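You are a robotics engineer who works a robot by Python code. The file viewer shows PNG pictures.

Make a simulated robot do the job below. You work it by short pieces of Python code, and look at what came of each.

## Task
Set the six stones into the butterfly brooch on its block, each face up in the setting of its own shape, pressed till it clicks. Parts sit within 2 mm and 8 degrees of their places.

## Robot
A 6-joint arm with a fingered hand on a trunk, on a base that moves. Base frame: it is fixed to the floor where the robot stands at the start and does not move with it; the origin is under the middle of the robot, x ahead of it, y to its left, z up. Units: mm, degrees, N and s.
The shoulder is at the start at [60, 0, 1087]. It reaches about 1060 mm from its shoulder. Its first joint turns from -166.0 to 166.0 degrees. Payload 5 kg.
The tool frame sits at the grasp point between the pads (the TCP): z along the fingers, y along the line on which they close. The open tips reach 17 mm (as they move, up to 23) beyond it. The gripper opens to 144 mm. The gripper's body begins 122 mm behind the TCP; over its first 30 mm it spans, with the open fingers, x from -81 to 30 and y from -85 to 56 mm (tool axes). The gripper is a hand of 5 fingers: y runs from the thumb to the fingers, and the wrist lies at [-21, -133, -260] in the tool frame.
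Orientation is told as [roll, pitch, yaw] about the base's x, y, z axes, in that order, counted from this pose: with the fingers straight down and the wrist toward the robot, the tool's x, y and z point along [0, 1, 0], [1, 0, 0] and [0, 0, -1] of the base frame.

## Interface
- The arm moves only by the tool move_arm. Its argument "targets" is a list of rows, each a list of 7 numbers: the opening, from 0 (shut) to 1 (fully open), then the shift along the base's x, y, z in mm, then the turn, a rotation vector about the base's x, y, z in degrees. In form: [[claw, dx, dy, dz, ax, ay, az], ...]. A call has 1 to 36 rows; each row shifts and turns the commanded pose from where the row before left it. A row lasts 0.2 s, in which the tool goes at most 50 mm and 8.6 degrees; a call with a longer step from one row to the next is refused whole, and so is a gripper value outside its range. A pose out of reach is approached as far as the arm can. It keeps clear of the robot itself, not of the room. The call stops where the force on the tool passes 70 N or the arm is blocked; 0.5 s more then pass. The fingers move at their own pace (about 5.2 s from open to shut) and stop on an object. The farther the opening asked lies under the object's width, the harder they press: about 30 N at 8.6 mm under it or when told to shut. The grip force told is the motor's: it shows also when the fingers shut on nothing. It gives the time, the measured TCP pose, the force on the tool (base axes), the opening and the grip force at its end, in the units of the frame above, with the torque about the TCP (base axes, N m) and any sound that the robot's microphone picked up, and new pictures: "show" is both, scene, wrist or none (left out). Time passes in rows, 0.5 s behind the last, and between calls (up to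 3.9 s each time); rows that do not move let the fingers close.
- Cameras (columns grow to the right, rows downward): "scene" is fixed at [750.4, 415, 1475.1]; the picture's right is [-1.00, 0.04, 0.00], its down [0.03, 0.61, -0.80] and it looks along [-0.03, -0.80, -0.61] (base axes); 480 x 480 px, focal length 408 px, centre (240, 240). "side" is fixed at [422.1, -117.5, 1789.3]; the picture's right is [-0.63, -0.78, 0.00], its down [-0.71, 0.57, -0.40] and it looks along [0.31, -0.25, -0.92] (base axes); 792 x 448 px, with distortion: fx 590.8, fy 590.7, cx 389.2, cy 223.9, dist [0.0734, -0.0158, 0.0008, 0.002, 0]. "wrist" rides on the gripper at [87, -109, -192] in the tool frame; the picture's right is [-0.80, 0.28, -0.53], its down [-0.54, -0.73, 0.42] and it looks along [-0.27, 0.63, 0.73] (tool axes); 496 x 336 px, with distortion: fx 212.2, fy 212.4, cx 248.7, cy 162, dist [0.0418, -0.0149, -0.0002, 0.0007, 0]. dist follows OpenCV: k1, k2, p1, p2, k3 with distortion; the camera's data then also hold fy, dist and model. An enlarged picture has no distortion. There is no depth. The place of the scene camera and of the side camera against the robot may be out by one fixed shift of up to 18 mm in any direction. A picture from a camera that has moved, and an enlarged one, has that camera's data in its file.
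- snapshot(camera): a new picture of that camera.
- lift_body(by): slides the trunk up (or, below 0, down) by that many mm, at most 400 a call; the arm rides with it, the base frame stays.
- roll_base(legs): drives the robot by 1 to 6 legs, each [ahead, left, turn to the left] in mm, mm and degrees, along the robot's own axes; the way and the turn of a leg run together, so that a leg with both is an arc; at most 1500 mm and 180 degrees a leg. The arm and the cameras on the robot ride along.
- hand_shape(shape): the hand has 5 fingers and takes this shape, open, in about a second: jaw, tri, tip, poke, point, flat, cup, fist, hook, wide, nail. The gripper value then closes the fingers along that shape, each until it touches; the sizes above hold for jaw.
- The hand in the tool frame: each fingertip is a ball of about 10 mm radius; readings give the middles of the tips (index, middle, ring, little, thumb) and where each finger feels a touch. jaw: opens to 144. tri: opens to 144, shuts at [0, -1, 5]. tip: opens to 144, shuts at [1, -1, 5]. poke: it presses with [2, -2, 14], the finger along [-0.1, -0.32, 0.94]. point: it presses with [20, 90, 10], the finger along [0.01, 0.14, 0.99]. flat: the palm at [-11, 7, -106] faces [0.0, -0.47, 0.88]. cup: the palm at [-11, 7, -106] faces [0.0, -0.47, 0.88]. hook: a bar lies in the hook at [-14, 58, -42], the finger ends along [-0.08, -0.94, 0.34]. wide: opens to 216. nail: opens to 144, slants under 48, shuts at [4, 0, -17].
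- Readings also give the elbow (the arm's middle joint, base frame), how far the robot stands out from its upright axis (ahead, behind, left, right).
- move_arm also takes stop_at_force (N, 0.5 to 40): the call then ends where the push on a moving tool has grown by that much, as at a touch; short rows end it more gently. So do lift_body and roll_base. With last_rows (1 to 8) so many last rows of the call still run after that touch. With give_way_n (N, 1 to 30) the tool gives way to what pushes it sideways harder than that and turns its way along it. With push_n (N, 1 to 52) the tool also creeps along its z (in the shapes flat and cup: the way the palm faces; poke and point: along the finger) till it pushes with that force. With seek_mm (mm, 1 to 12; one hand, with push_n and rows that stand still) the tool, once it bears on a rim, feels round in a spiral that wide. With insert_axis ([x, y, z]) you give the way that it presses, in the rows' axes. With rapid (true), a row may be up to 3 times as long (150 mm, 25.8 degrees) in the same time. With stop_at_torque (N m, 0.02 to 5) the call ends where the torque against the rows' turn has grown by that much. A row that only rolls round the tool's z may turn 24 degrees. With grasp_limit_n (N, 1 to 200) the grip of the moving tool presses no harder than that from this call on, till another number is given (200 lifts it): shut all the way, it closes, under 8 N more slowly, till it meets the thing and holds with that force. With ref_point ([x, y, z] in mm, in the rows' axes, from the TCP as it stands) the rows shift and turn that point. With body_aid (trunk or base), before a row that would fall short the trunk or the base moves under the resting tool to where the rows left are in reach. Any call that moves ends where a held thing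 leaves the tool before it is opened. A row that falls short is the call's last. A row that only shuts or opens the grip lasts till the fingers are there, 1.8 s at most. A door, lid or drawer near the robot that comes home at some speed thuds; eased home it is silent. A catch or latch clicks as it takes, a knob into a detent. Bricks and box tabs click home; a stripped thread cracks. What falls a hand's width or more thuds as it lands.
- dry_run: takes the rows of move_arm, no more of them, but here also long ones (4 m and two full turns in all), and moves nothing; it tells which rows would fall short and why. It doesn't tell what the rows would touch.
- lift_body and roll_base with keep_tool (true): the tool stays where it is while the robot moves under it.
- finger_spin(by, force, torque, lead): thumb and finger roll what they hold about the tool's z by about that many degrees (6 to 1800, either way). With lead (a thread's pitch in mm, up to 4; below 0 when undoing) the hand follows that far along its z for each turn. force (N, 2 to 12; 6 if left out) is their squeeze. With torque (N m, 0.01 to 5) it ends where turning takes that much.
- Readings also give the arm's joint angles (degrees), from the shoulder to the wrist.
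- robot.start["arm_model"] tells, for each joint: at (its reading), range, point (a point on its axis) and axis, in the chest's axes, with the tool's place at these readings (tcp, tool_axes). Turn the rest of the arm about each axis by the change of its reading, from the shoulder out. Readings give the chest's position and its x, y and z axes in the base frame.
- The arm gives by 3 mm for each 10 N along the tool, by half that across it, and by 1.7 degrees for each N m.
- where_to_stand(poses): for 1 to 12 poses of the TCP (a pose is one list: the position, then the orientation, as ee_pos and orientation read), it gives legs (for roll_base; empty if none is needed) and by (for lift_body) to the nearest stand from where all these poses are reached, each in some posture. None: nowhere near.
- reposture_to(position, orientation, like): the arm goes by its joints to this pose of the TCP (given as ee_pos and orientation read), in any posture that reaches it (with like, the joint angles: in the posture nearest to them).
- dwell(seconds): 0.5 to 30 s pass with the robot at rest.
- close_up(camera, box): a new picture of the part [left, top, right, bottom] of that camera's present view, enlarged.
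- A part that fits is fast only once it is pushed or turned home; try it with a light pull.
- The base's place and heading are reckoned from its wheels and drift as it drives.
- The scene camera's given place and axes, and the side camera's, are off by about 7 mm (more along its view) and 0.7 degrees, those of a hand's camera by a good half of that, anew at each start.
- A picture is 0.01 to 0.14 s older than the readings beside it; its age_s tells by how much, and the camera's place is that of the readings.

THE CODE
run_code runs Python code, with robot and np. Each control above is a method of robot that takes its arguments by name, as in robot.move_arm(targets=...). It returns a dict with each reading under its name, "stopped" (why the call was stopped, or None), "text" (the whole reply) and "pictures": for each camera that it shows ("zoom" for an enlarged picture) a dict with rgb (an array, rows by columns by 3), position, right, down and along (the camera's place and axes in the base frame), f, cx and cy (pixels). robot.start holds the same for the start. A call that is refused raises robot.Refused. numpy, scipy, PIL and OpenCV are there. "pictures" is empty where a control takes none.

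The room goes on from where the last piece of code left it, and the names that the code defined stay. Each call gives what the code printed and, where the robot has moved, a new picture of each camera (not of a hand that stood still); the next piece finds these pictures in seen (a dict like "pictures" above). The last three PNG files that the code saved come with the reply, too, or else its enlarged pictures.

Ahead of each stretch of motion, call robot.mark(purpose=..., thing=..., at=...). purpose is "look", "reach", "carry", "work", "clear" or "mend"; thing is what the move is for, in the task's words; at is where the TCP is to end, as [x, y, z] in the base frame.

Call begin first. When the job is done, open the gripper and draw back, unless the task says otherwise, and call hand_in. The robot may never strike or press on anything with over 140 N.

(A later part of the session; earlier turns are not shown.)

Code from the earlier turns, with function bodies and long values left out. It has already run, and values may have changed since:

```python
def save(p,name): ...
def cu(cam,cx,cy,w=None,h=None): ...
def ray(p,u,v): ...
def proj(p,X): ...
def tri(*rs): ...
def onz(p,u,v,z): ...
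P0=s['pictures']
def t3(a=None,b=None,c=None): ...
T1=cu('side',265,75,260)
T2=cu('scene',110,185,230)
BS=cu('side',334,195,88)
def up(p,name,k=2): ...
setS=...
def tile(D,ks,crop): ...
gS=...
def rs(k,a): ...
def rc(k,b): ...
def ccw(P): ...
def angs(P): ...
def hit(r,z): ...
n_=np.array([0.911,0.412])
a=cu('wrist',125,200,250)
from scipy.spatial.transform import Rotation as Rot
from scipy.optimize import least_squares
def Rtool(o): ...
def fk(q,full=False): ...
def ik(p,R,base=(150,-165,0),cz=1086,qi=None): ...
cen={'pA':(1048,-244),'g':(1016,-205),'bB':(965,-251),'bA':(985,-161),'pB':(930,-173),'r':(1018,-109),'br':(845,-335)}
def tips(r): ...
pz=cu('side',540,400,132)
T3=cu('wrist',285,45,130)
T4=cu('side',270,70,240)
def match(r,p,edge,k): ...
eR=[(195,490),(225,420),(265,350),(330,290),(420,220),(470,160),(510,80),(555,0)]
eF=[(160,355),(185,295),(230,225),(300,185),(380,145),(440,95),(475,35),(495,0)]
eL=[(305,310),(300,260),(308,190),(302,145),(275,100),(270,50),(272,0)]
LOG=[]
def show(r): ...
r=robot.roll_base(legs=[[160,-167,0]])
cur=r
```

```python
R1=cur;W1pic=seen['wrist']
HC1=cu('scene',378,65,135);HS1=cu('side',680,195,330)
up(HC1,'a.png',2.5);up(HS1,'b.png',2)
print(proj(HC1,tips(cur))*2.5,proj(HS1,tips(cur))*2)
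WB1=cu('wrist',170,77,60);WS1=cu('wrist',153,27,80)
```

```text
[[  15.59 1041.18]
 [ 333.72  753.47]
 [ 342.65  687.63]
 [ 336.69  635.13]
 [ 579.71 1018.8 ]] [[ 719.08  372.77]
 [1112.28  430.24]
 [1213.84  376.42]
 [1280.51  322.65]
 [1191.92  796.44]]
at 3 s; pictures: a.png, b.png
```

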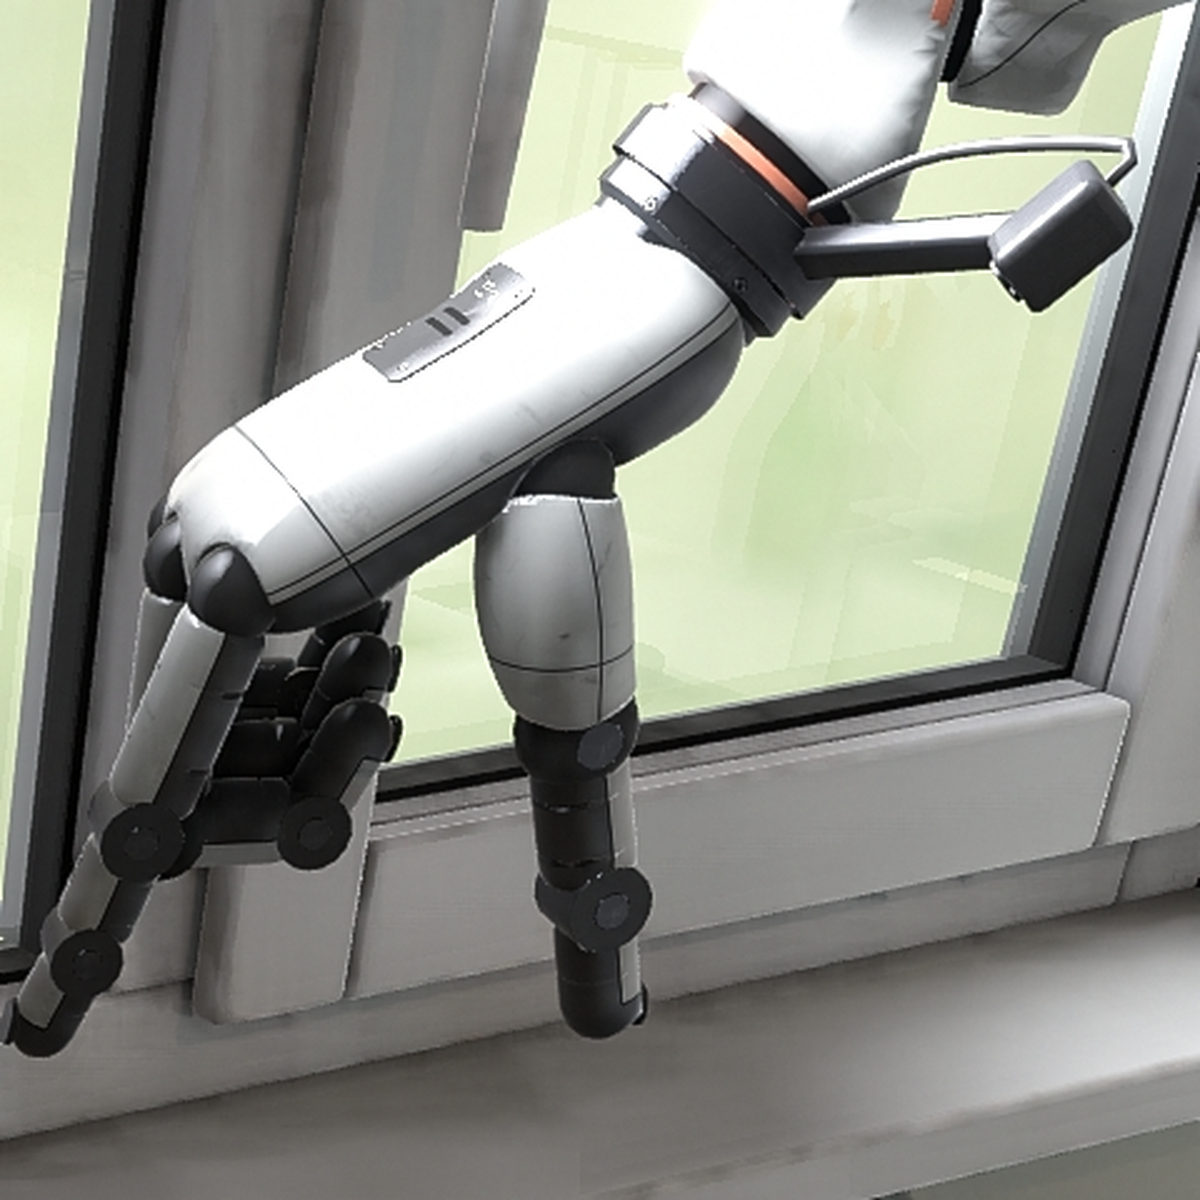

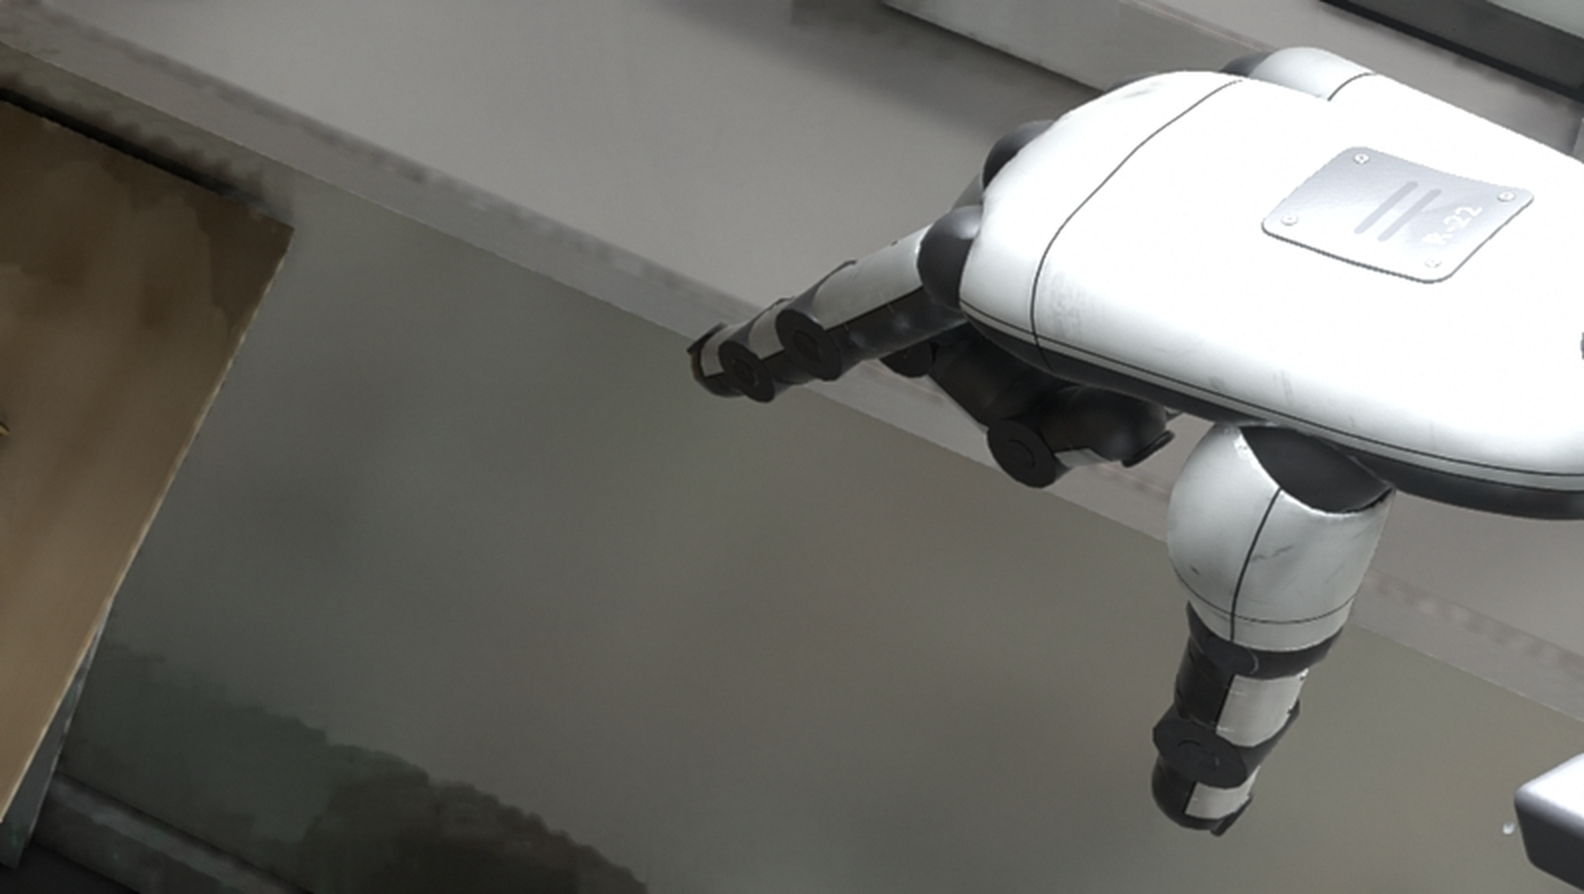

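```python
Rc=Rtool(cur['orientation']);pc=np.array(cur['ee_pos'])
def tl(u,v,x):
    o,d=ray(HC1,(u-22)/2.5,(v+16)/2.5);o=Rc.T@(o-pc);d=Rc.T@d
    return o+d*(x-o[0])/d[0]
for n,a in dict(ik=(228,592,15),ipip=(135,835,8),idip=(82,960,4),mk=(180,560,-11),mdip=(312,828,-13),mpip=(150,835,-12),tb=(560,490,5),tm=(578,738,2),tip=(597,905,0),fl=(715,215,-21),cam=(1060,235,95),cab=(1133,150,95),back=(445,320,-20)).items(): print(n,tl(*a))
def seg(a,b,r0,r1=None,n=4):
    r1=r1 or r0
    return [[*(np.array(a)*(1-t)+np.array(b)*t),r0*(1-t)+r1*t] for t in np.linspace(0,1,n)]
H=[]
H+=seg((1,20,5),(6,42,-40),10,13)+seg((6,42,-40),(15,24,-100),13,15)
H+=seg((0,-20,4),(2,-60,-60),11,15)+seg((2,-62,-75),(5,-62,-125),23)
for x,y,z in[(13,18,-107),(-12,24,-107),(-37,18,-110),(-64,5,-112)]:
    H+=seg((x,y,z),(-21+(x+21)*.7,-75,-165),19,23,7)
for x,y,z in[(-12,42,-42),(-36,36,-50),(-60,22,-62)]:
    H+=seg((x,y,z),(x,y-15,z-55),13)+seg((x,y,z),(x,y-36,z),13,n=3)
H+=seg((-21,-88,-198),(-21,-133,-260),42,48,4)+seg((-21,-133,-260),(-21,-160,-296),50,50,2)
H+=seg((10,-100,-195),(92,-118,-203),12,12)+[[92,-120,-205,27],[95,-140,-225,10]]
H=np.array(H)
def sheet(A,B,n=10):
    A=np.array(A,float);B=np.array(B,float);out=[]
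    for z in np.arange(max(A[0,2],B[0,2]),min(A[-1,2],B[-1,2])+1,8):
        a=np.array([np.interp(z,A[:,2],A[:,i]) for i in range(3)]);b=np.array([np.interp(z,B[:,2],B[:,i]) for i in range(3)])
        out+=[a*(1-t)+b*t for t in np.linspace(0,1,n)]
    return np.array(out)
YL=np.array([(782,-428,815),(789,-397,912),(798,-391,972),(810,-382,1016),(812,-364,1056),(813,-345,1103)])
yel=np.vstack([sheet(YL,YL+[-84,-56,0]),sheet(YL,YL+[18,-75,0])])
TR=np.array([(1007,-326,820),(983,-318,890),(969,-323,954),(960,-336,1007),(946,-339,1063),(928,-325,1118),(905,-322,1190),(893,-325,1255)])
TF=np.array([(1091,-270,820),(1060,-268,886),(1028,-279,949),(1006,-300,996),(980,-316,1046),(953,-314,1090),(928,-315,1125),(905,-320,1190),(893,-325,1255)])
TL=np.array([(1102,-295,820),(1071,-290,915),(1056,-295,976),(1046,-308,1027),(1034,-311,1080),(1017,-301,1136),(1001,-305,1205),(991,-302,1255)])
teal=np.vstack([sheet(TR,TF),sheet(TF,TL),sheet(TR,TR+[15,-75,0])])
from scipy.spatial import cKDTree
KY=cKDTree(yel);KT=cKDTree(teal)
bt=np.array([np.array([645,-175,858.])*(1-t)+np.array([949,-16,861.])*t for t in np.linspace(0,1,40)]);KB=cKDTree(bt)
BASE=(160.1,-166.7,0)
def clear(p,R,q=None,arm=True):
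    S=np.c_[H[:,:3]@R.T+p,H[:,3]];e=0
    if arm:
        q,e,pts=ik(p,R,base=BASE,qi=q)
        S=np.vstack([S,seg(pts[4],pts[5],50,50,8)])
    return dict(y=(KY.query(S[:,:3])[0]-S[:,3]).min(),t=(KT.query(S[:,:3])[0]-S[:,3]).min(),w=(961-S[:,:2]@n_-S[:,3]).min(),b=(KB.query(S[:,:3])[0]-S[:,3]).min(),e=e),q
def RT(psi,phi=0,th=0):
    # phi>0: the hand leans toward tool +x ; th>0: the hand leans toward tool -y (the thumb's side)
    return Rtool([0,0,psi])@Rot.from_euler('x',-th,degrees=True).as_matrix()@Rot.from_euler('y',-phi,degrees=True).as_matrix()
print(RT(0,20)@[0,0,-100],RT(0,0,20)@[0,0,-100])
sc={'W1':(875,-345),'W2':(844.5,-303),'w1':(844,-360),'w2':(821,-328),'B':(843,-336),'H':(863,-322)}
for k,c in sc.items():
    print(k,list(range(-160,50,15)))
    for phi in(0,10,20,30):
        row=[]
        for psi in range(-160,50,15):
            R=RT(psi,phi);d,q=clear(np.array([*c,851])-R@[0,0,5],R)
            row.append('%4d'%min(d['y'],d['t'],d['w'],d['b'])+('*' if d['e']>1 else ' '))
        print(' ',phi,''.join(row))
```

```text
ik [  15.     42.4  -112.01]
ipip [  8.    57.1  -48.23]
idip [  4.    66.62 -13.01]
mk [ -11.     49.44 -113.41]
mdip [-13.     3.15 -42.75]
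mpip [-12.    48.07 -41.74]
tb [   5.    -42.56 -133.43]
tm [  2.   -60.68 -70.47]
tip [  0.   -75.67 -24.89]
fl [ -21.    -78.38 -192.06]
cam [  95.   -114.75 -207.17]
cab [  95.   -126.44 -224.07]
back [ -20.    -13.44 -168.59]
[ 0.   34.2  93.97] [-34.2    0.    93.97]
W1 [-160, -145, -130, -115, -100, -85, -70, -55, -40, -25, -10, 5, 20, 35]
  0  -21* -10* -25*  10*  31   18    7    5    0  -11  -16  -38  -24  -32 
  10  -38* -31*  -7*  -7   30   27   23   23   19   10   -1  -14  -29  -35 
  20  -22* -29* -32*  -7*   8   17   22   23   28   35   24    9   -5  -17 
  30  -21* -20* -34* -29* -10*   0    7   11   23   34   46   37   21    5 
W2 [-160, -145, -130, -115, -100, -85, -70, -55, -40, -25, -10, 5, 20, 35]
  0   -5* -22*  16*  54   53   46   39   28   17   15   10    0  -19  -42 
  10  -24*  -5*  -8*  35   53   51   44   38   34   34   31   24   12   -8 
  20  -42* -26* -19*  16   51   53   52   52   53   54   54   48   37   23 
  30  -38* -38* -15*  -1*  32   39   43   55   67   72   69   67   64   51*
w1 [-160, -145, -130, -115, -100, -85, -70, -55, -40, -25, -10, 5, 20, 35]
  0  -33*  -7* -13*  -2*   2   -3  -10  -13  -15  -16  -16  -33  -28  -19 
  10  -39* -42* -13* -18    9    0   -7   -6   -8  -13  -17  -17  -25  -38 
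  20  -36* -34* -42* -14    8    9   10   11   11    8    3   -4  -11  -19 
  30  -34* -38* -31* -33*  -4   22   28   29   27   24   25   20   11    1 
w2 [-160, -145, -130, -115, -100, -85, -70, -55, -40, -25, -10, 5, 20, 35]
  0  -15* -12*  -6*  24   22   17   12    3   -2  -15  -14  -15  -26  -39 
  10  -45*  -8* -22*  12   24   19   18    9    6    2    3    0   -3  -16 
  20  -35* -47*  -9*  -7   24   23   21   19   22   22   24   23   19   13 
  30  -36* -34* -38* -25   22   30   29   31   36   39   38   35   35   37*
B [-160, -145, -130, -115, -100, -85, -70, -55, -40, -25, -10, 5, 20, 35]
  0   -9*  -5* -16*  21*  21   16    6   -3   -9  -11  -15  -16  -43  -26 
  10  -45* -19* -12*   3   23   20   13    7    6    5    1   -6  -15  -33 
  20  -32* -42* -19* -15   29   25   24   25   26   26   24   17    9   -2 
  30  -33* -35* -45* -16*  18   32   37   42   44   42   40   40   34   24*
H [-160, -145, -130, -115, -100, -85, -70, -55, -40, -25, -10, 5, 20, 35]
  0   -8* -10*  -3*  33*  43   36   23   12   10    5   -5  -17  -41  -26 
  10  -41*  -8* -23*  15   47   40   33   28   29   25   17    5   -8  -32 
  20  -32* -45*  -9*  -1   27   32   33   37   46   48   41   30   16    0 
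  30  -27* -21* -36*  -5*   8*  16   20   29   42   53   60   57   44   28
at 3 s; pictures: none, as the robot has not moved
```

```python
def mkH():
    H=[]
    H+=seg((1,20,5),(8,48,-48),10,13)+seg((8,48,-48),(15,42,-112),13,15)
    H+=seg((0,-20,4),(2,-52,-65),11,15)+seg((2,-52,-80),(5,-45,-130),23)
    for x,y,z in[(13,36,-117),(-11,41,-115),(-36,36,-118),(-63,20,-122)]:
        H+=seg((x,y,z),(-21+(x+21)*.7,-62,-170),19,23,7)
    for x,y,z in[(-12,45,-42),(-36,40,-52),(-58,28,-62)]:
        H+=seg((x,y,z),(x,y,z-60),13)+seg((x,y,z),(x,y-42,z),13,n=3)
    H+=seg((-21,-82,-194),(-21,-133,-260),40,46,4)+seg((-21,-133,-260),(-21,-150,-283),48,48,2)
    H+=seg((10,-100,-195),(92,-115,-205),12,12)+[[95,-115,-207,25],[95,-128,-226,8]]
    return np.array(H)
H=mkH()
def table(D,z,ys,phis=(0,10,20,30,40)):
  for k,c in D.items():
    print(k,'  ',''.join('%4d '%y for y in ys))
    for phi in phis:
        row=[]
        for psi in ys:
            R=RT(psi,phi);d,q=clear(np.array([*c,z])-R@[0,0,5],R)
            row.append('%4d'%min(d['y'],d['t'],d['w'],d['b'])+('*' if d['e']>1 else ' '))
        print('  %2d'%phi,''.join(row))
table(sc,851,range(-115,66,15))
table({k:v for k,v in cen.items() if k!='br'},824,range(-115,66,15))
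```

```text
W1    -115 -100  -85  -70  -55  -40  -25  -10    5   20   35   50   65 
   0    6*  16    4    3    1   -2  -13  -17  -38  -27  -36  -38  -21 
  10  -11   21   18   22   23   19    9   -3  -15  -27  -32  -30  -34 
  20   -9*   2   10   14   11   11   19   25   10   -4  -16  -42  -23 
  30  -31* -17*  -9   -2   -2    3   16   30   40   25    8   -9  -38 
  40  -39* -19* -16* -14  -13    0   17   34   46   52   39    5* -32*
W2    -115 -100  -85  -70  -55  -40  -25  -10    5   20   35   50   65 
   0   37   36   29   26   14   11   13    8    0  -18  -39  -32  -39 
  10   32   37   38   33   29   30   34   31   23   11   -8  -35  -33 
  20   12   45   45   41   43   52   56   55   49   39   26   -1  -40 
  30   -4*  24   27   26   35   49   63   70   69   67   55*  40    0*
  40   -6*   6*  13   16   32   48   67   72   73   70   73   51*  11*
w1    -115 -100  -85  -70  -55  -40  -25  -10    5   20   35   50   65 
   0   -5* -15   -9  -13  -14  -15  -18  -17  -33  -27  -19  -19  -36 
  10  -21   -5  -12   -9   -7   -9  -13  -16  -19  -23  -36  -19  -21 
  20  -11    3    7   12   14   14   10    5   -2  -11  -17  -36  -27 
  30  -32*  -7   17   27   30   28   26   26   24   16    7   -3  -28*
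  40  -41* -17*  -1   12   18   25   40   37   35   33   31   13*  -8*
w2    -115 -100  -85  -70  -55  -40  -25  -10    5   20   35   50   65 
   0   10    5    6   -2   -2  -14  -15  -16  -17  -24  -36  -24  -23 
  10    6    9    6    9    1   -1    3    4    3   -1  -14  -42  -34 
  20  -11   13   17   15   16   20   25   26   25   22   16   -1  -29 
  30  -18   20   26   27   31   38   41   40   37   36   38*  33*   9*
  40  -19*   7*  29   36   40   53   56   55   51   48   46   44*  14*
B    -115 -100  -85  -70  -55  -40  -25  -10    5   20   35   50   65 
   0    8*   6    0   -4  -13  -12  -12  -14  -17  -39  -25  -24  -35 
  10    0   10    8    2    3    6    5    1   -6  -15  -31  -33  -20 
  20  -17   19   18   20   24   28   29   25   19   10    0  -22  -36 
  30  -10*  12   23   27   27   36   44   41   41   38   28*  15  -12*
  40  -31*  -7*   6   14   17   33   49   55   52   50   48   27*  -6*
H    -115 -100  -85  -70  -55  -40  -25  -10    5   20   35   50   65 
   0   30*  24   21    9    7    7    2   -7  -17  -38  -31  -32  -31 
  10   12   33   27   23   26   28   25   16    4  -10  -31  -35  -35 
  20   -3   21   25   23   20   26   36   42   31   17    2  -27  -36 
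  30   -9*   0*   6    8   10   24   36   49   57   47   32   14  -22 
  40  -28* -16*  -8*  -4    6   22   41   54   61   67   62   28* -13*
pA    -115 -100  -85  -70  -55  -40  -25  -10    5   20   35   50   65 
   0  -67* -61* -45* -21  -16  -16  -16  -15  -19  -31  -42  -36* -34*
  10  -90* -90* -79* -56* -25* -14  -14  -11   -7  -11  -22  -45  -37*
  20 -110*-116*-108* -88* -55* -14* -11   -9   -9   -8  -10   -7  -37 
  30 -136*-138*-133*-114* -81* -38*  -2   -1    1   -2   -5   -5   -5 
  40 -165*-165*-153*-135*-102* -56*  -2*   8   15   12    8    5    3 
g    -115 -100  -85  -70  -55  -40  -25  -10    5   20   35   50   65 
   0  -54* -48* -32   -8   12    5    0   -9   -2    2  -20  -47  -40*
  10  -77* -77* -66* -43* -11   16   13   10   10   16   16  -11  -41 
  20  -97*-103* -95* -75* -42*  -1   20   19   24   29   28   26    4 
  30 -123*-125*-120*-101* -68* -24*  22   29   39   44   42   40   17 
  40 -152*-152*-140*-122* -89* -43*  10   21   36   44   41   54*  39*
bB    -115 -100  -85  -70  -55  -40  -25  -10    5   20   35   50   65 
   0   11*   6*   2    2    1   -1   -7  -14  -13  -17  -24  -23  -32 
  10  -11* -12*  -6   -3    0    3    3    0   -2   -1  -12  -26  -24 
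  20  -32* -38* -30*  -9    0    8   11    9   10   13   19  -17  -38 
  30  -58* -59* -55* -36*  -3   13   17   19   22   27   34   26  -19 
  40  -86* -86* -74* -56* -23*  17   23   30   35   41   45   45*   7*
bA    -115 -100  -85  -70  -55  -40  -25  -10    5   20   35   50   65 
   0  -44* -38* -22    1   32   58   54   43   40   46   27  -10  -38 
  10  -67* -67* -56* -33   -1   37   61   60   62   67   69   37    0 
  20  -87* -93* -85* -64* -32    9   46   49   57   67   73   72   41 
  30 -113*-115*-110* -91* -58* -14   32   40   51   66   73   69   55 
  40 -141*-142*-130*-112* -79* -33*  20   31   46   56   52   41   51*
pB    -115 -100  -85  -70  -55  -40  -25  -10    5   20   35   50   65 
   0   10*  16   32   56   69   72   76   67   60   54   21    9   -5 
  10  -12* -12   -1   21   53   66   68   74   80   81   64   28    8 
  20  -32* -38* -30*  -9   22   59   59   62   69   79   79   66   23 
  30  -58* -60* -55* -36*  -3   40   49   50   55   64   63   57   55 
  40  -86* -87* -75* -57* -24*  21   38   37   40   46   42   40   40*
r    -115 -100  -85  -70  -55  -40  -25  -10    5   20   35   50   65 
   0  -95* -89* -74* -49  -18   17   24   20   17   17   17   11    3 
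  10 -118*-118*-107* -85* -53  -14    9    9   12   16   20   18   14 
  20 -139*-144*-137*-116* -84* -42   -4   -1    5   15   22   23   23 
  30 -165*-166*-162*-142*-110* -66* -18  -11    0   14   23   28   33 
  40 -193*-193*-181*-163*-130* -85* -30* -20   -4   13   25   33   28*
at 3 s; pictures: none, as the robot has not moved
```

```python
def poly_c(P):
    x,y=P[:,0],P[:,1];c=x*np.roll(y,-1)-np.roll(x,-1)*y
    return np.array([((x+np.roll(x,-1))*c).sum(),((y+np.roll(y,-1))*c).sum()])/(3*c.sum())
def inset(P,d):
    E=np.roll(P,-1,0)-P;E/=np.linalg.norm(E,axis=1)[:,None];N=np.c_[E[:,1],-E[:,0]]
    c=(N*P).sum(1)-d
    return np.array([np.linalg.solve(np.array([N[i-1],N[i]]),[c[i-1],c[i]]) for i in range(len(P))])
def R2(a): a=np.radians(a);return np.array([[np.cos(a),-np.sin(a)],[np.sin(a),np.cos(a)]])
def fit2(A,B):
    a=A-A.mean(0);b=B-B.mean(0);th=np.degrees(np.arctan2((a[:,0]*b[:,1]-a[:,1]*b[:,0]).sum(),(a*b).sum()))
    return th,np.sqrt(((a@R2(th).T-b)**2).sum(1).mean())
SP={k:(ccw([hit(rs(k,a),820.4) for a in gS[k]])) for k in['bA','bB','pA','pB','g']}
TP={k:(ccw([onz(BS,a[0]/2,a[1]/2,842.3) for a in setS[k]])) for k in['W1','W2','w1','w2','B']}
pair={'bA':'W1','bB':'W2','pA':'w1','pB':'w2','g':'B'}
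for k,t in pair.items():
    print(k,[(d,np.round(fit2(SP[k],inset(TP[t],d)),2).tolist()) for d in(1.4,1.6,1.8,2.0)])
def dist_poly(P,x):
    A=P;B=np.roll(P,-1,0);E=B-A;t=np.clip(((x-A)*E).sum(1)/(E*E).sum(1),0,1);Q=A+E*t[:,None]
    d=np.linalg.norm(Q-x,axis=1);i=d.argmin();return d[i],Q[i]
def pinch(P,psi,off,rho=9.3):
    c=poly_c(P);u=np.array([np.cos(np.radians(psi)),np.sin(np.radians(psi))]);v=np.array([-u[1],u[0]])
    out=[]
    for sg in(1,-1):
        t=40
        for _ in range(25):
            x=c+v*off+u*sg*t;d,q=dist_poly(P,x);t-=(d-rho)
        out.append((x,q))
    L=out[0][1]-out[1][1];w=np.linalg.norm(L);L=L/w
    dev=[np.degrees(np.arccos(min(1,abs((x-q)@L)/np.linalg.norm(x-q)))) for x,q in out]
    m=c-out[0][1]
    return max(dev),w,abs(m[0]*L[1]-m[1]*L[0]),out
for k in pair:
    print(k);row=[]
    for psi in range(-90,90,6):
        b=min(((max(pinch(SP[k],psi,o+e)[0] for e in(-.8,0,.8)),o) for o in np.arange(-5,5.1,.5)))
        row.append('%d:%.0f(%.1f,w%.0f)'%(psi,b[0],b[1],pinch(SP[k],psi,b[1])[1]))
    print(' '.join(row))
```

```text
bA [(1.4, [22.28, 0.83]), (1.6, [22.29, 0.56]), (1.8, [22.3, 0.3]), (2.0, [22.3, 0.14])]
bB [(1.4, [132.98, 0.72]), (1.6, [132.97, 0.46]), (1.8, [132.96, 0.24]), (2.0, [132.96, 0.22])]
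pA [(1.4, [-45.89, 0.8]), (1.6, [-45.89, 0.55]), (1.8, [-45.9, 0.32]), (2.0, [-45.9, 0.2])]
pB [(1.4, [-6.31, 0.71]), (1.6, [-6.31, 0.48]), (1.8, [-6.31, 0.29]), (2.0, [-6.3, 0.26])]
g [(1.4, [-93.38, 0.85]), (1.6, [-93.35, 0.66]), (1.8, [-93.32, 0.55]), (2.0, [-93.29, 0.54])]
bA
-90:30(5.0,w22) -84:28(5.0,w23) -78:32(5.0,w24) -72:36(5.0,w25) -66:40(5.0,w27) -60:41(-3.0,w34) -54:24(-3.0,w34) -48:7(-2.5,w34) -42:8(-1.0,w34) -36:10(0.5,w34) -30:7(3.5,w35) -24:22(3.5,w35) -18:40(-4.5,w29) -12:35(-5.0,w28) -6:31(-5.0,w26) 0:26(-5.0,w26) 6:23(-5.0,w25) 12:34(-5.0,w24) 18:27(-3.5,w23) 24:16(-1.5,w21) 30:10(-1.5,w21) 36:7(-1.0,w20) 42:9(0.0,w21) 48:12(1.5,w21) 54:14(2.0,w21) 60:16(-1.5,w20) 66:9(-1.5,w20) 72:8(-2.0,w20) 78:8(-1.5,w20) 84:19(-3.5,w21)
bB
-90:21(5.0,w25) -84:26(5.0,w25) -78:30(5.0,w26) -72:34(5.0,w28) -66:38(-3.5,w34) -60:19(-3.5,w34) -54:9(-3.5,w34) -48:9(-1.0,w34) -42:7(1.0,w34) -36:9(2.5,w34) -30:26(3.0,w34) -24:43(3.0,w34) -18:40(-5.0,w26) -12:36(-5.0,w25) -6:32(-5.0,w24) 0:28(-5.0,w23) 6:29(-5.0,w22) 12:18(-4.0,w20) 18:7(-1.5,w19) 24:9(-2.0,w19) 30:11(-1.5,w20) 36:16(-1.5,w20) 42:15(1.5,w21) 48:11(1.5,w21) 54:9(0.0,w21) 60:8(-1.0,w21) 66:11(-1.5,w21) 72:16(-1.5,w21) 78:27(-3.5,w23) 84:31(-5.0,w24)
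pA
-90:19(2.0,w23) -84:25(1.5,w24) -78:19(-4.0,w26) -72:6(-4.0,w26) -66:16(-1.0,w26) -60:10(-0.5,w25) -54:8(0.5,w25) -48:5(2.0,w25) -42:18(2.5,w25) -36:32(2.5,w25) -30:32(-5.0,w20) -24:27(-5.0,w19) -18:22(-5.0,w19) -12:16(-5.0,w18) -6:14(-5.0,w18) 0:5(-2.5,w17) 6:10(-3.0,w17) 12:12(-3.0,w18) 18:18(-3.0,w18) 24:21(-4.0,w18) 30:17(1.5,w20) 36:7(1.5,w20) 42:9(0.5,w20) 48:9(-0.5,w20) 54:16(-0.5,w21) 60:19(0.5,w20) 66:12(-5.0,w22) 72:8(-4.0,w22) 78:8(-3.0,w22) 84:13(-2.0,w23)
pB
-90:8(1.5,w20) -84:20(1.5,w20) -78:23(-3.0,w19) -72:17(-3.0,w18) -66:11(-3.0,w18) -60:7(-3.5,w17) -54:9(-3.5,w18) -48:14(-5.0,w18) -42:19(-5.0,w18) -36:24(-5.0,w19) -30:29(-5.0,w20) -24:36(-4.5,w21) -18:25(2.5,w25) -12:11(2.5,w25) -6:8(1.0,w25) 0:7(0.0,w25) 6:13(-1.0,w25) 12:13(-4.0,w26) 18:12(-4.0,w26) 24:27(-4.0,w26) 30:23(1.5,w24) 36:17(2.0,w23) 42:10(2.5,w22) 48:8(3.5,w22) 54:6(4.5,w22) 60:15(5.0,w22) 66:18(1.5,w21) 72:12(1.0,w20) 78:9(0.5,w20) 84:9(0.0,w20)
g
-90:31(0.0,w19) -84:40(-2.0,w21) -78:43(-4.5,w22) -72:46(-5.0,w23) -66:46(0.0,w28) -60:31(0.0,w28) -54:15(0.0,w28) -48:12(0.0,w28) -42:27(0.0,w28) -36:42(0.0,w28) -30:50(-5.0,w23) -24:46(-5.0,w22) -18:47(-4.0,w21) -12:42(-1.5,w19) -6:32(0.0,w17) 0:33(0.0,w16) 6:43(0.0,w16) 12:41(5.0,w12) 18:35(5.0,w11) 24:29(5.0,w11) 30:23(5.0,w10) 36:8(5.0,w10) 42:11(5.0,w10) 48:27(5.0,w10) 54:32(5.0,w11) 60:38(5.0,w12) 66:43(5.0,w13) 72:50(-0.5,w17) 78:39(-0.5,w17) 84:29(-0.5,w17)
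at 3 s; pictures: none, as the robot has not moved
```

```python
from scipy.interpolate import CubicSpline, PchipInterpolator
from scipy.spatial.transform import Slerp
def pose(r=None):
    r=r or cur;return np.array(r['ee_pos'],float),Rtool(r['orientation'])
def decomp(R):
    y=R[:,1];psi=np.degrees(np.arctan2(y[1],y[0]))
    f=lambda x:Rot.from_matrix(RT(*x)@R.T).as_rotvec()
    return least_squares(f,[psi,0,0]).x
def plan(way,step=38,astep=6.5,start=None,nmin=2):
    # way: list of [x,y,z,psi,phi,th,claw]
    p,R=start or pose()
    Wp=np.array([[*p,*decomp(R),CLAW]]+[list(w) for w in way],float)
    d=np.diff(Wp,axis=0);L=np.maximum(np.maximum(np.linalg.norm(d[:,:3],axis=1)/step,np.linalg.norm(d[:,3:6],axis=1)/astep),1e-3)
    L=L**0.75
    t=np.r_[0,np.cumsum(L)]/L.sum();f=PchipInterpolator(t,Wp)
    n=nmin
    while True:
        u=np.linspace(0,1,n+1);u=0.45*u+0.55*(3*u*u-2*u**3);Q=f(u)
        Rs=[RT(*q[3:6]) for q in Q]
        rows=[[float(np.clip(Q[i+1,6],0,1)),*(Q[i+1,:3]-Q[i,:3]),*np.degrees(Rot.from_matrix(Rs[i+1]@Rs[i].T).as_rotvec())] for i in range(n)]
        A=np.array(rows)
        if np.linalg.norm(A[:,1:4],axis=1).max()<=step and np.linalg.norm(A[:,4:],axis=1).max()<=astep: break
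        n+=1
    return A.tolist(),Q,Rs
OFF=np.zeros(3)
def check(Q,Rs,verbose=False):
    q=np.array(cur['joint angles']);m={}
    for p,R in zip(Q[:,:3],Rs):
        d,q=clear(p-OFF,R,q)
        if verbose: print(p.round(0),{k:round(float(v)) for k,v in d.items()},q.round(0))
        for k,v in d.items(): m[k]=(max if k=='e' else min)(m.get(k,v),v)
    print({k:round(float(v),1) for k,v in m.items()},len(Q)-1,'rows')
CLAW=1.0
rows,Q,Rs=plan([[620,-300,1060,-20,8,0,0.6],[950,-155,925,-36,20,0,0.33]],step=45)
check(Q,Rs,True);print(robot.dry_run(targets=rows)['text'])
```

```text
[ 454. -568. 1111.] {'y': 270, 't': 426, 'w': 722, 'b': 484, 'e': 0} [  77.   -2.    0.  107.   15.   83. -113.]
[ 460. -549. 1110.] {'y': 254, 't': 414, 'w': 708, 'b': 467, 'e': 0} [  75.   -5.    0.  111.   16.   80. -110.]
[ 469. -525. 1108.] {'y': 235, 't': 398, 'w': 690, 'b': 445, 'e': 0} [  73.   -9.    0.  115.   17.   76. -105.]
[ 481. -497. 1105.] {'y': 212, 't': 380, 'w': 668, 'b': 419, 'e': 0} [  69.  -14.    0.  120.   18.   72. -100.]
[ 495. -467. 1101.] {'y': 187, 't': 360, 'w': 641, 'b': 389, 'e': 0} [ 64. -19.   0. 125.  18.  66. -92.]
[ 512. -434. 1096.] {'y': 162, 't': 337, 'w': 612, 'b': 358, 'e': 0} [ 58. -24.   0. 129.  17.  60. -81.]
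[ 532. -401. 1089.] {'y': 138, 't': 311, 'w': 579, 'b': 326, 'e': 0} [ 49. -27.   0. 132.  13.  53. -67.]
[ 555. -369. 1082.] {'y': 118, 't': 284, 'w': 544, 'b': 294, 'e': 0} [ 39. -29.   0. 135.   5.  47. -49.]
[ 580. -339. 1073.] {'y': 104, 't': 259, 'w': 508, 'b': 264, 'e': 0} [ 29. -29.   0. 136.  -7.  42. -27.]
[ 607. -311. 1064.] {'y': 94, 't': 234, 'w': 470, 'b': 236, 'e': 0} [ 19. -26.   0. 135. -21.  40.  -6.]
[ 636. -287. 1054.] {'y': 86, 't': 210, 'w': 433, 'b': 210, 'e': 0} [ 11. -21.   0. 133. -34.  40.  13.]
[ 668. -264. 1043.] {'y': 87, 't': 185, 'w': 393, 'b': 188, 'e': 0} [  4. -15.   0. 130. -45.  43.  27.]
[ 702. -243. 1030.] {'y': 87, 't': 163, 'w': 352, 'b': 171, 'e': 0} [ -1.  -8.   0. 125. -52.  46.  38.]
[ 737. -223. 1016.] {'y': 86, 't': 145, 'w': 310, 'b': 157, 'e': 0} [ -5.   0.   0. 119. -57.  49.  44.]
[ 773. -206. 1001.] {'y': 87, 't': 130, 'w': 268, 'b': 144, 'e': 0} [ -8.   8.   0. 112. -61.  53.  48.]
[ 809. -191.  986.] {'y': 99, 't': 118, 'w': 224, 'b': 132, 'e': 0} [-10.  16.   0. 105. -63.  56.  50.]
[ 844. -179.  971.] {'y': 118, 't': 112, 'w': 180, 'b': 123, 'e': 0} [-11.  23.   0.  97. -64.  60.  50.]
[ 876. -170.  957.] {'y': 141, 't': 109, 'w': 140, 'b': 116, 'e': 0} [-12.  30.   0.  89. -65.  63.  49.]
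[ 905. -163.  944.] {'y': 164, 't': 110, 'w': 105, 'b': 112, 'e': 0} [-12.  36.   0.  81. -65.  67.  47.]
[ 930. -158.  934.] {'y': 185, 't': 103, 'w': 75, 'b': 111, 'e': 0} [-12.  42.   0.  73. -66.  70.  44.]
[ 950. -155.  925.] {'y': 203, 't': 95, 'w': 52, 'b': 112, 'e': 0} [-12.  47.   0.  66. -66.  73.  42.]
{'y': 85.9, 't': 95.1, 'w': 52.3, 'b': 111.0, 'e': 0.0} 20 rows
would fall short: row 6, 7, 8, 9, 10, 11, 12 (row 6: the arm would meet the robot's body; short by 27.0 mm and 2.0 degrees; another posture of the arm reaches the last pose; with body_aid the robot looks for a place from which the rows are in reach)
fingertips at the last pose, as now bent (base frame): [[1011.0, -200.0, 920.0], [952.0, -143.0, 994.0], [937.0, -153.0, 1012.0], [930.0, -162.0, 1027.0], [882.0, -107.0, 924.0]]
at 3 s; pictures: scene, wrist, side
```

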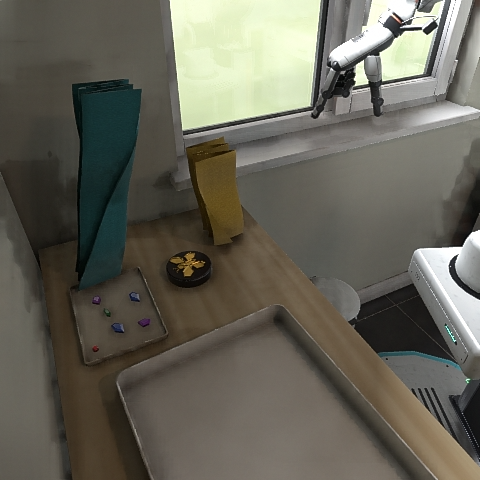

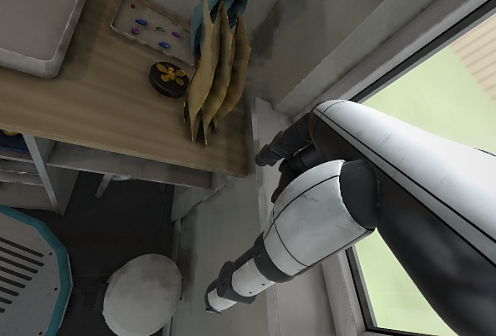

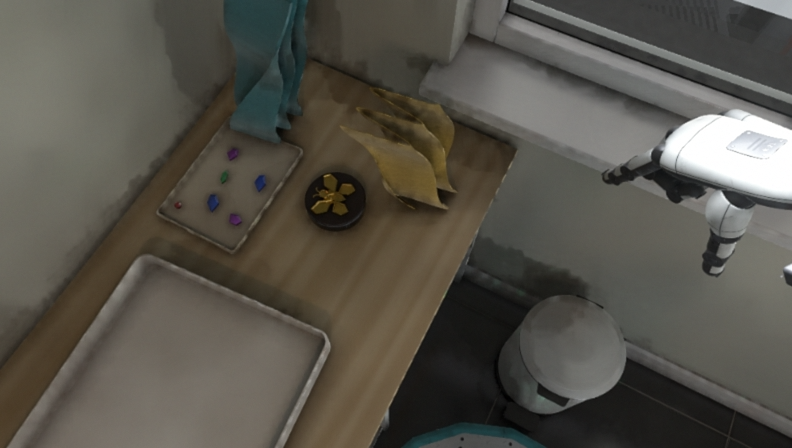

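```python
for w in([630,-320,1100,-36,18,0,0.6],[650,-330,1140,-32,16,0,0.6],[670,-345,1165,-30,14,0,0.6]):
    rows,Q,Rs=plan([w,[950,-155,925,-36,20,0,0.33]],step=45)
    check(Q,Rs);print(robot.dry_run(targets=rows)['text'][:120])
```

```text
{'y': 71.2, 't': 95.1, 'w': 52.3, 'b': 111.6, 'e': 0.0} 20 rows
would fall short: row 5, 6, 7, 8, 9, 10 (row 5: the arm would meet the robot's body; short by 29.0 mm and 5.0 degrees; a
{'y': 72.0, 't': 87.5, 'w': 52.3, 'b': 111.6, 'e': 0.0} 20 rows
would fall short: row 6, 7, 8, 9, 10, 11 (row 6: the arm would meet the robot's body; short by 39.0 mm and 5.0 degrees; 
{'y': 64.4, 't': 69.2, 'w': 52.3, 'b': 111.6, 'e': 0.0} 21 rows
every row is in reach
fingertips at the last pose, as now bent (base frame): [[1011.0, -201.0, 920.0], [952.0, -143.0, 9
at 3 s; pictures: scene, wrist, side
```

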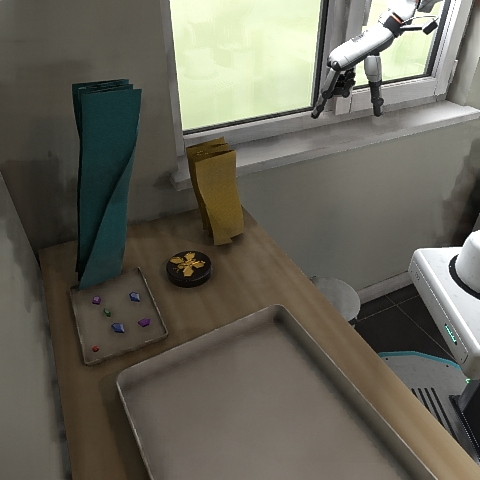

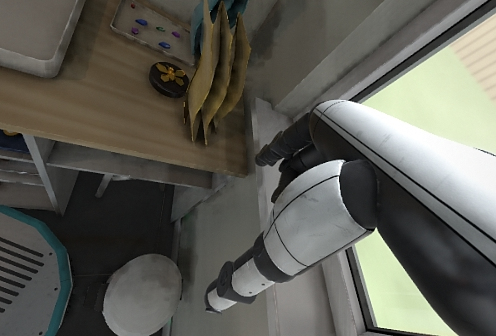

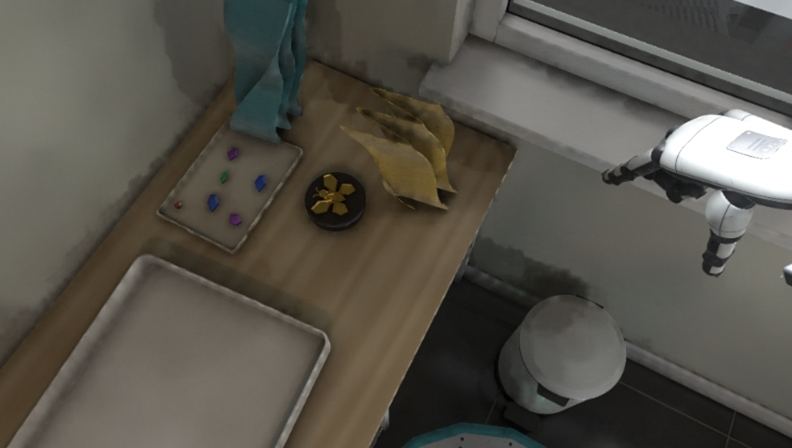

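```python
def at3(cam,X,mm):
    p=P0[cam] if cam!='wrist' else robot.snapshot(camera='wrist')['pictures']['wrist']
    u,v=proj(p,X)[0];dist=(np.array(X)-p['position'])@p['along']
    W_,H_={'side':(792,448),'scene':(480,480),'wrist':(496,336)}[cam]
    h=mm*p['f']/dist
    return cu(cam,u,v,h*W_/H_)
tp=tips(cur)
CAL0={'r':cur,'sc':[at3('scene',tp[i],60) for i in(0,4)],'sd':[at3('side',tp[i],60) for i in(0,4)]}
def mv(rows,**kw):
    global cur,CLAW
    r=robot.move_arm(targets=rows,**kw);cur=r;CLAW=rows[-1][0];LOG.append(r);show(r);return r
rows,Q,Rs=plan([[672,-345,1168,-30,14,0,0.55],[968,-158,885,-36,20,0,0.33]],step=45)
check(Q,Rs);t=robot.dry_run(targets=rows)['text'];print(t[:100])
if t.startswith('every'):
    robot.mark(purpose='reach',thing='blue wing stone',at=[985,-161,830])
    mv(rows)
```

```text
{'y': 61.3, 't': 63.4, 'w': 37.1, 'b': 97.0, 'e': 0.0} 22 rows
every row is in reach
fingertips at the last pose, as now bent (base frame): [[1029.0, -203.0, 880.0
{'stopped': None, 'clock': 7.8, 'ee_pos': [968.1, -157.6, 886.2], 'orientation': [-20.3, 0.2, -35.7], 'wrist_force': [-0.2, 0.3, 1.0], 'moment': [0.02, -0.03, 0.04], 'gripper_width': 50.2, 'gripper_force': 0.0}
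{'fingertips': [[0.4, 33.6, 4.6], [-12.4, -4.4, -67.1], [-34.5, -10.1, -78.4], [-51.2, -10.9, -87.7], [0.0, -35.5, 3.5]], 'joint angles': [-11.9, 52.6, 0.0, 61.5, -65.9, 71.3, 42.8], 'elbow': [518.5, -101.8, 1270.6], "joints allow a turn about the tool's z of": [30.0, -90.0], 'robot x, y, heading': [161.9, -166.0, -0.2], 'chest position': [161.4, -164.8, 1087.0]}
at 8 s; pictures: scene, wrist, side, 051_zoom.png, 052_zoom.png, 053_zoom.png
```

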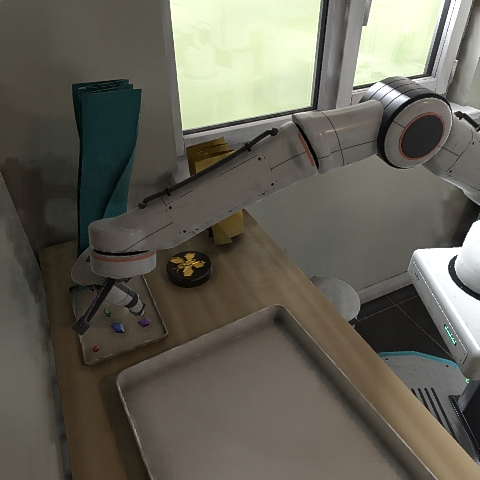

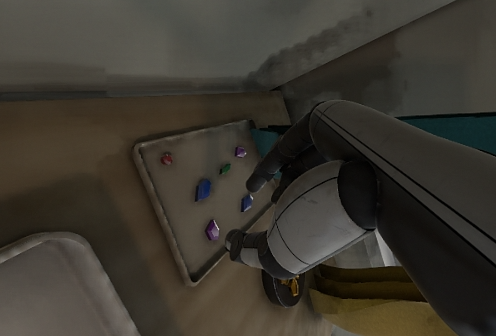

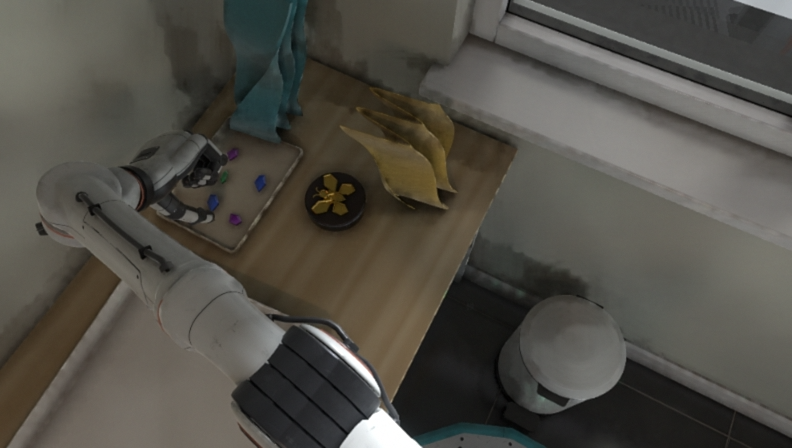

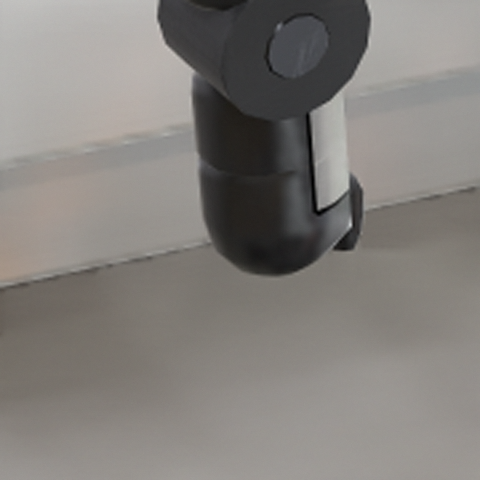

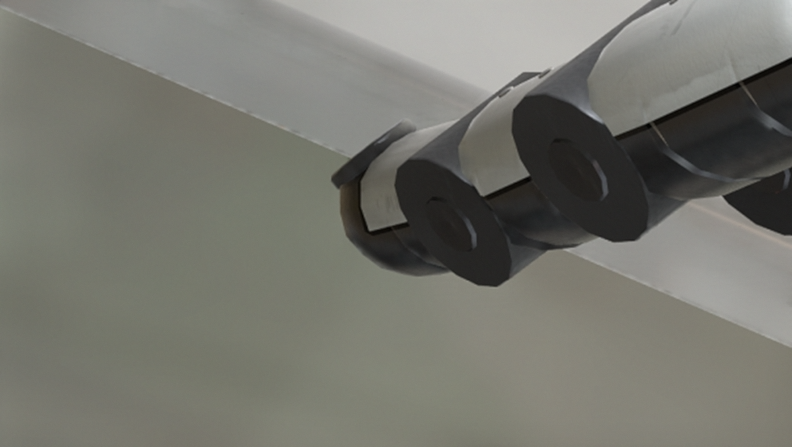

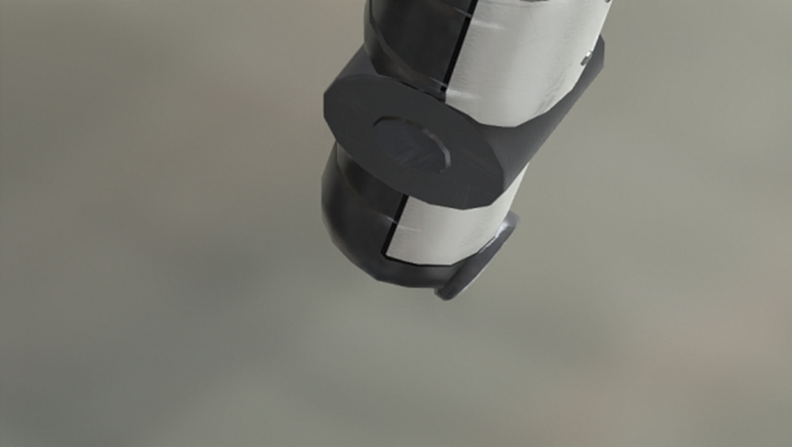

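```python
def gam(p,g=0.55,k=1.1):
    a=p['rgb'] if isinstance(p,dict) else p
    return np.clip(255*k*(a/255.)**g,0,255).astype(np.uint8)
tp=tips(cur);mid=(tp[0]+tp[4])/2
CAL1={'r':cur,'sc':at3('scene',mid,100),'sd':at3('side',mid,110),'w':at3('wrist',mid,90),'ws':cu('wrist',208,195,150),'wf':seen['wrist']}
up(gam(CAL1['ws']),'a.png',3);up(gam(CAL1['sd']),'b.png',2);up(gam(CAL1['sc']),'c.png',2)
print(proj(CAL1['sd'],tp[[0,4]])*2,proj(CAL1['sc'],tp[[0,4]])*2,proj(CAL1['ws'],tp[[0,4]])*3)
for k in('w','ws','wf'):
    p=CAL1[k];pp,RR=pose();print(RR.T@(p['position']-pp),RR.T@p['right']*1000,RR.T@p['along']*1000,p['f'])
```

```text
[[808.14 202.02]
 [765.17 701.47]] [[252.06 353.79]
 [718.13 611.93]] [[1182.43  395.03]
 [1010.    931.75]]
[  88.57 -108.73 -191.65] [-797.43  280.7  -534.32] [-269.76  626.07  731.55] 867.0
[  88.57 -108.73 -191.65] [-797.43  280.7  -534.32] [-269.76  626.07  731.55] 695.4
[  88.57 -108.73 -191.65] [-797.43  280.7  -534.32] [-269.76  626.07  731.55] 212.2
at 8 s; pictures: a.png, b.png, c.png
```

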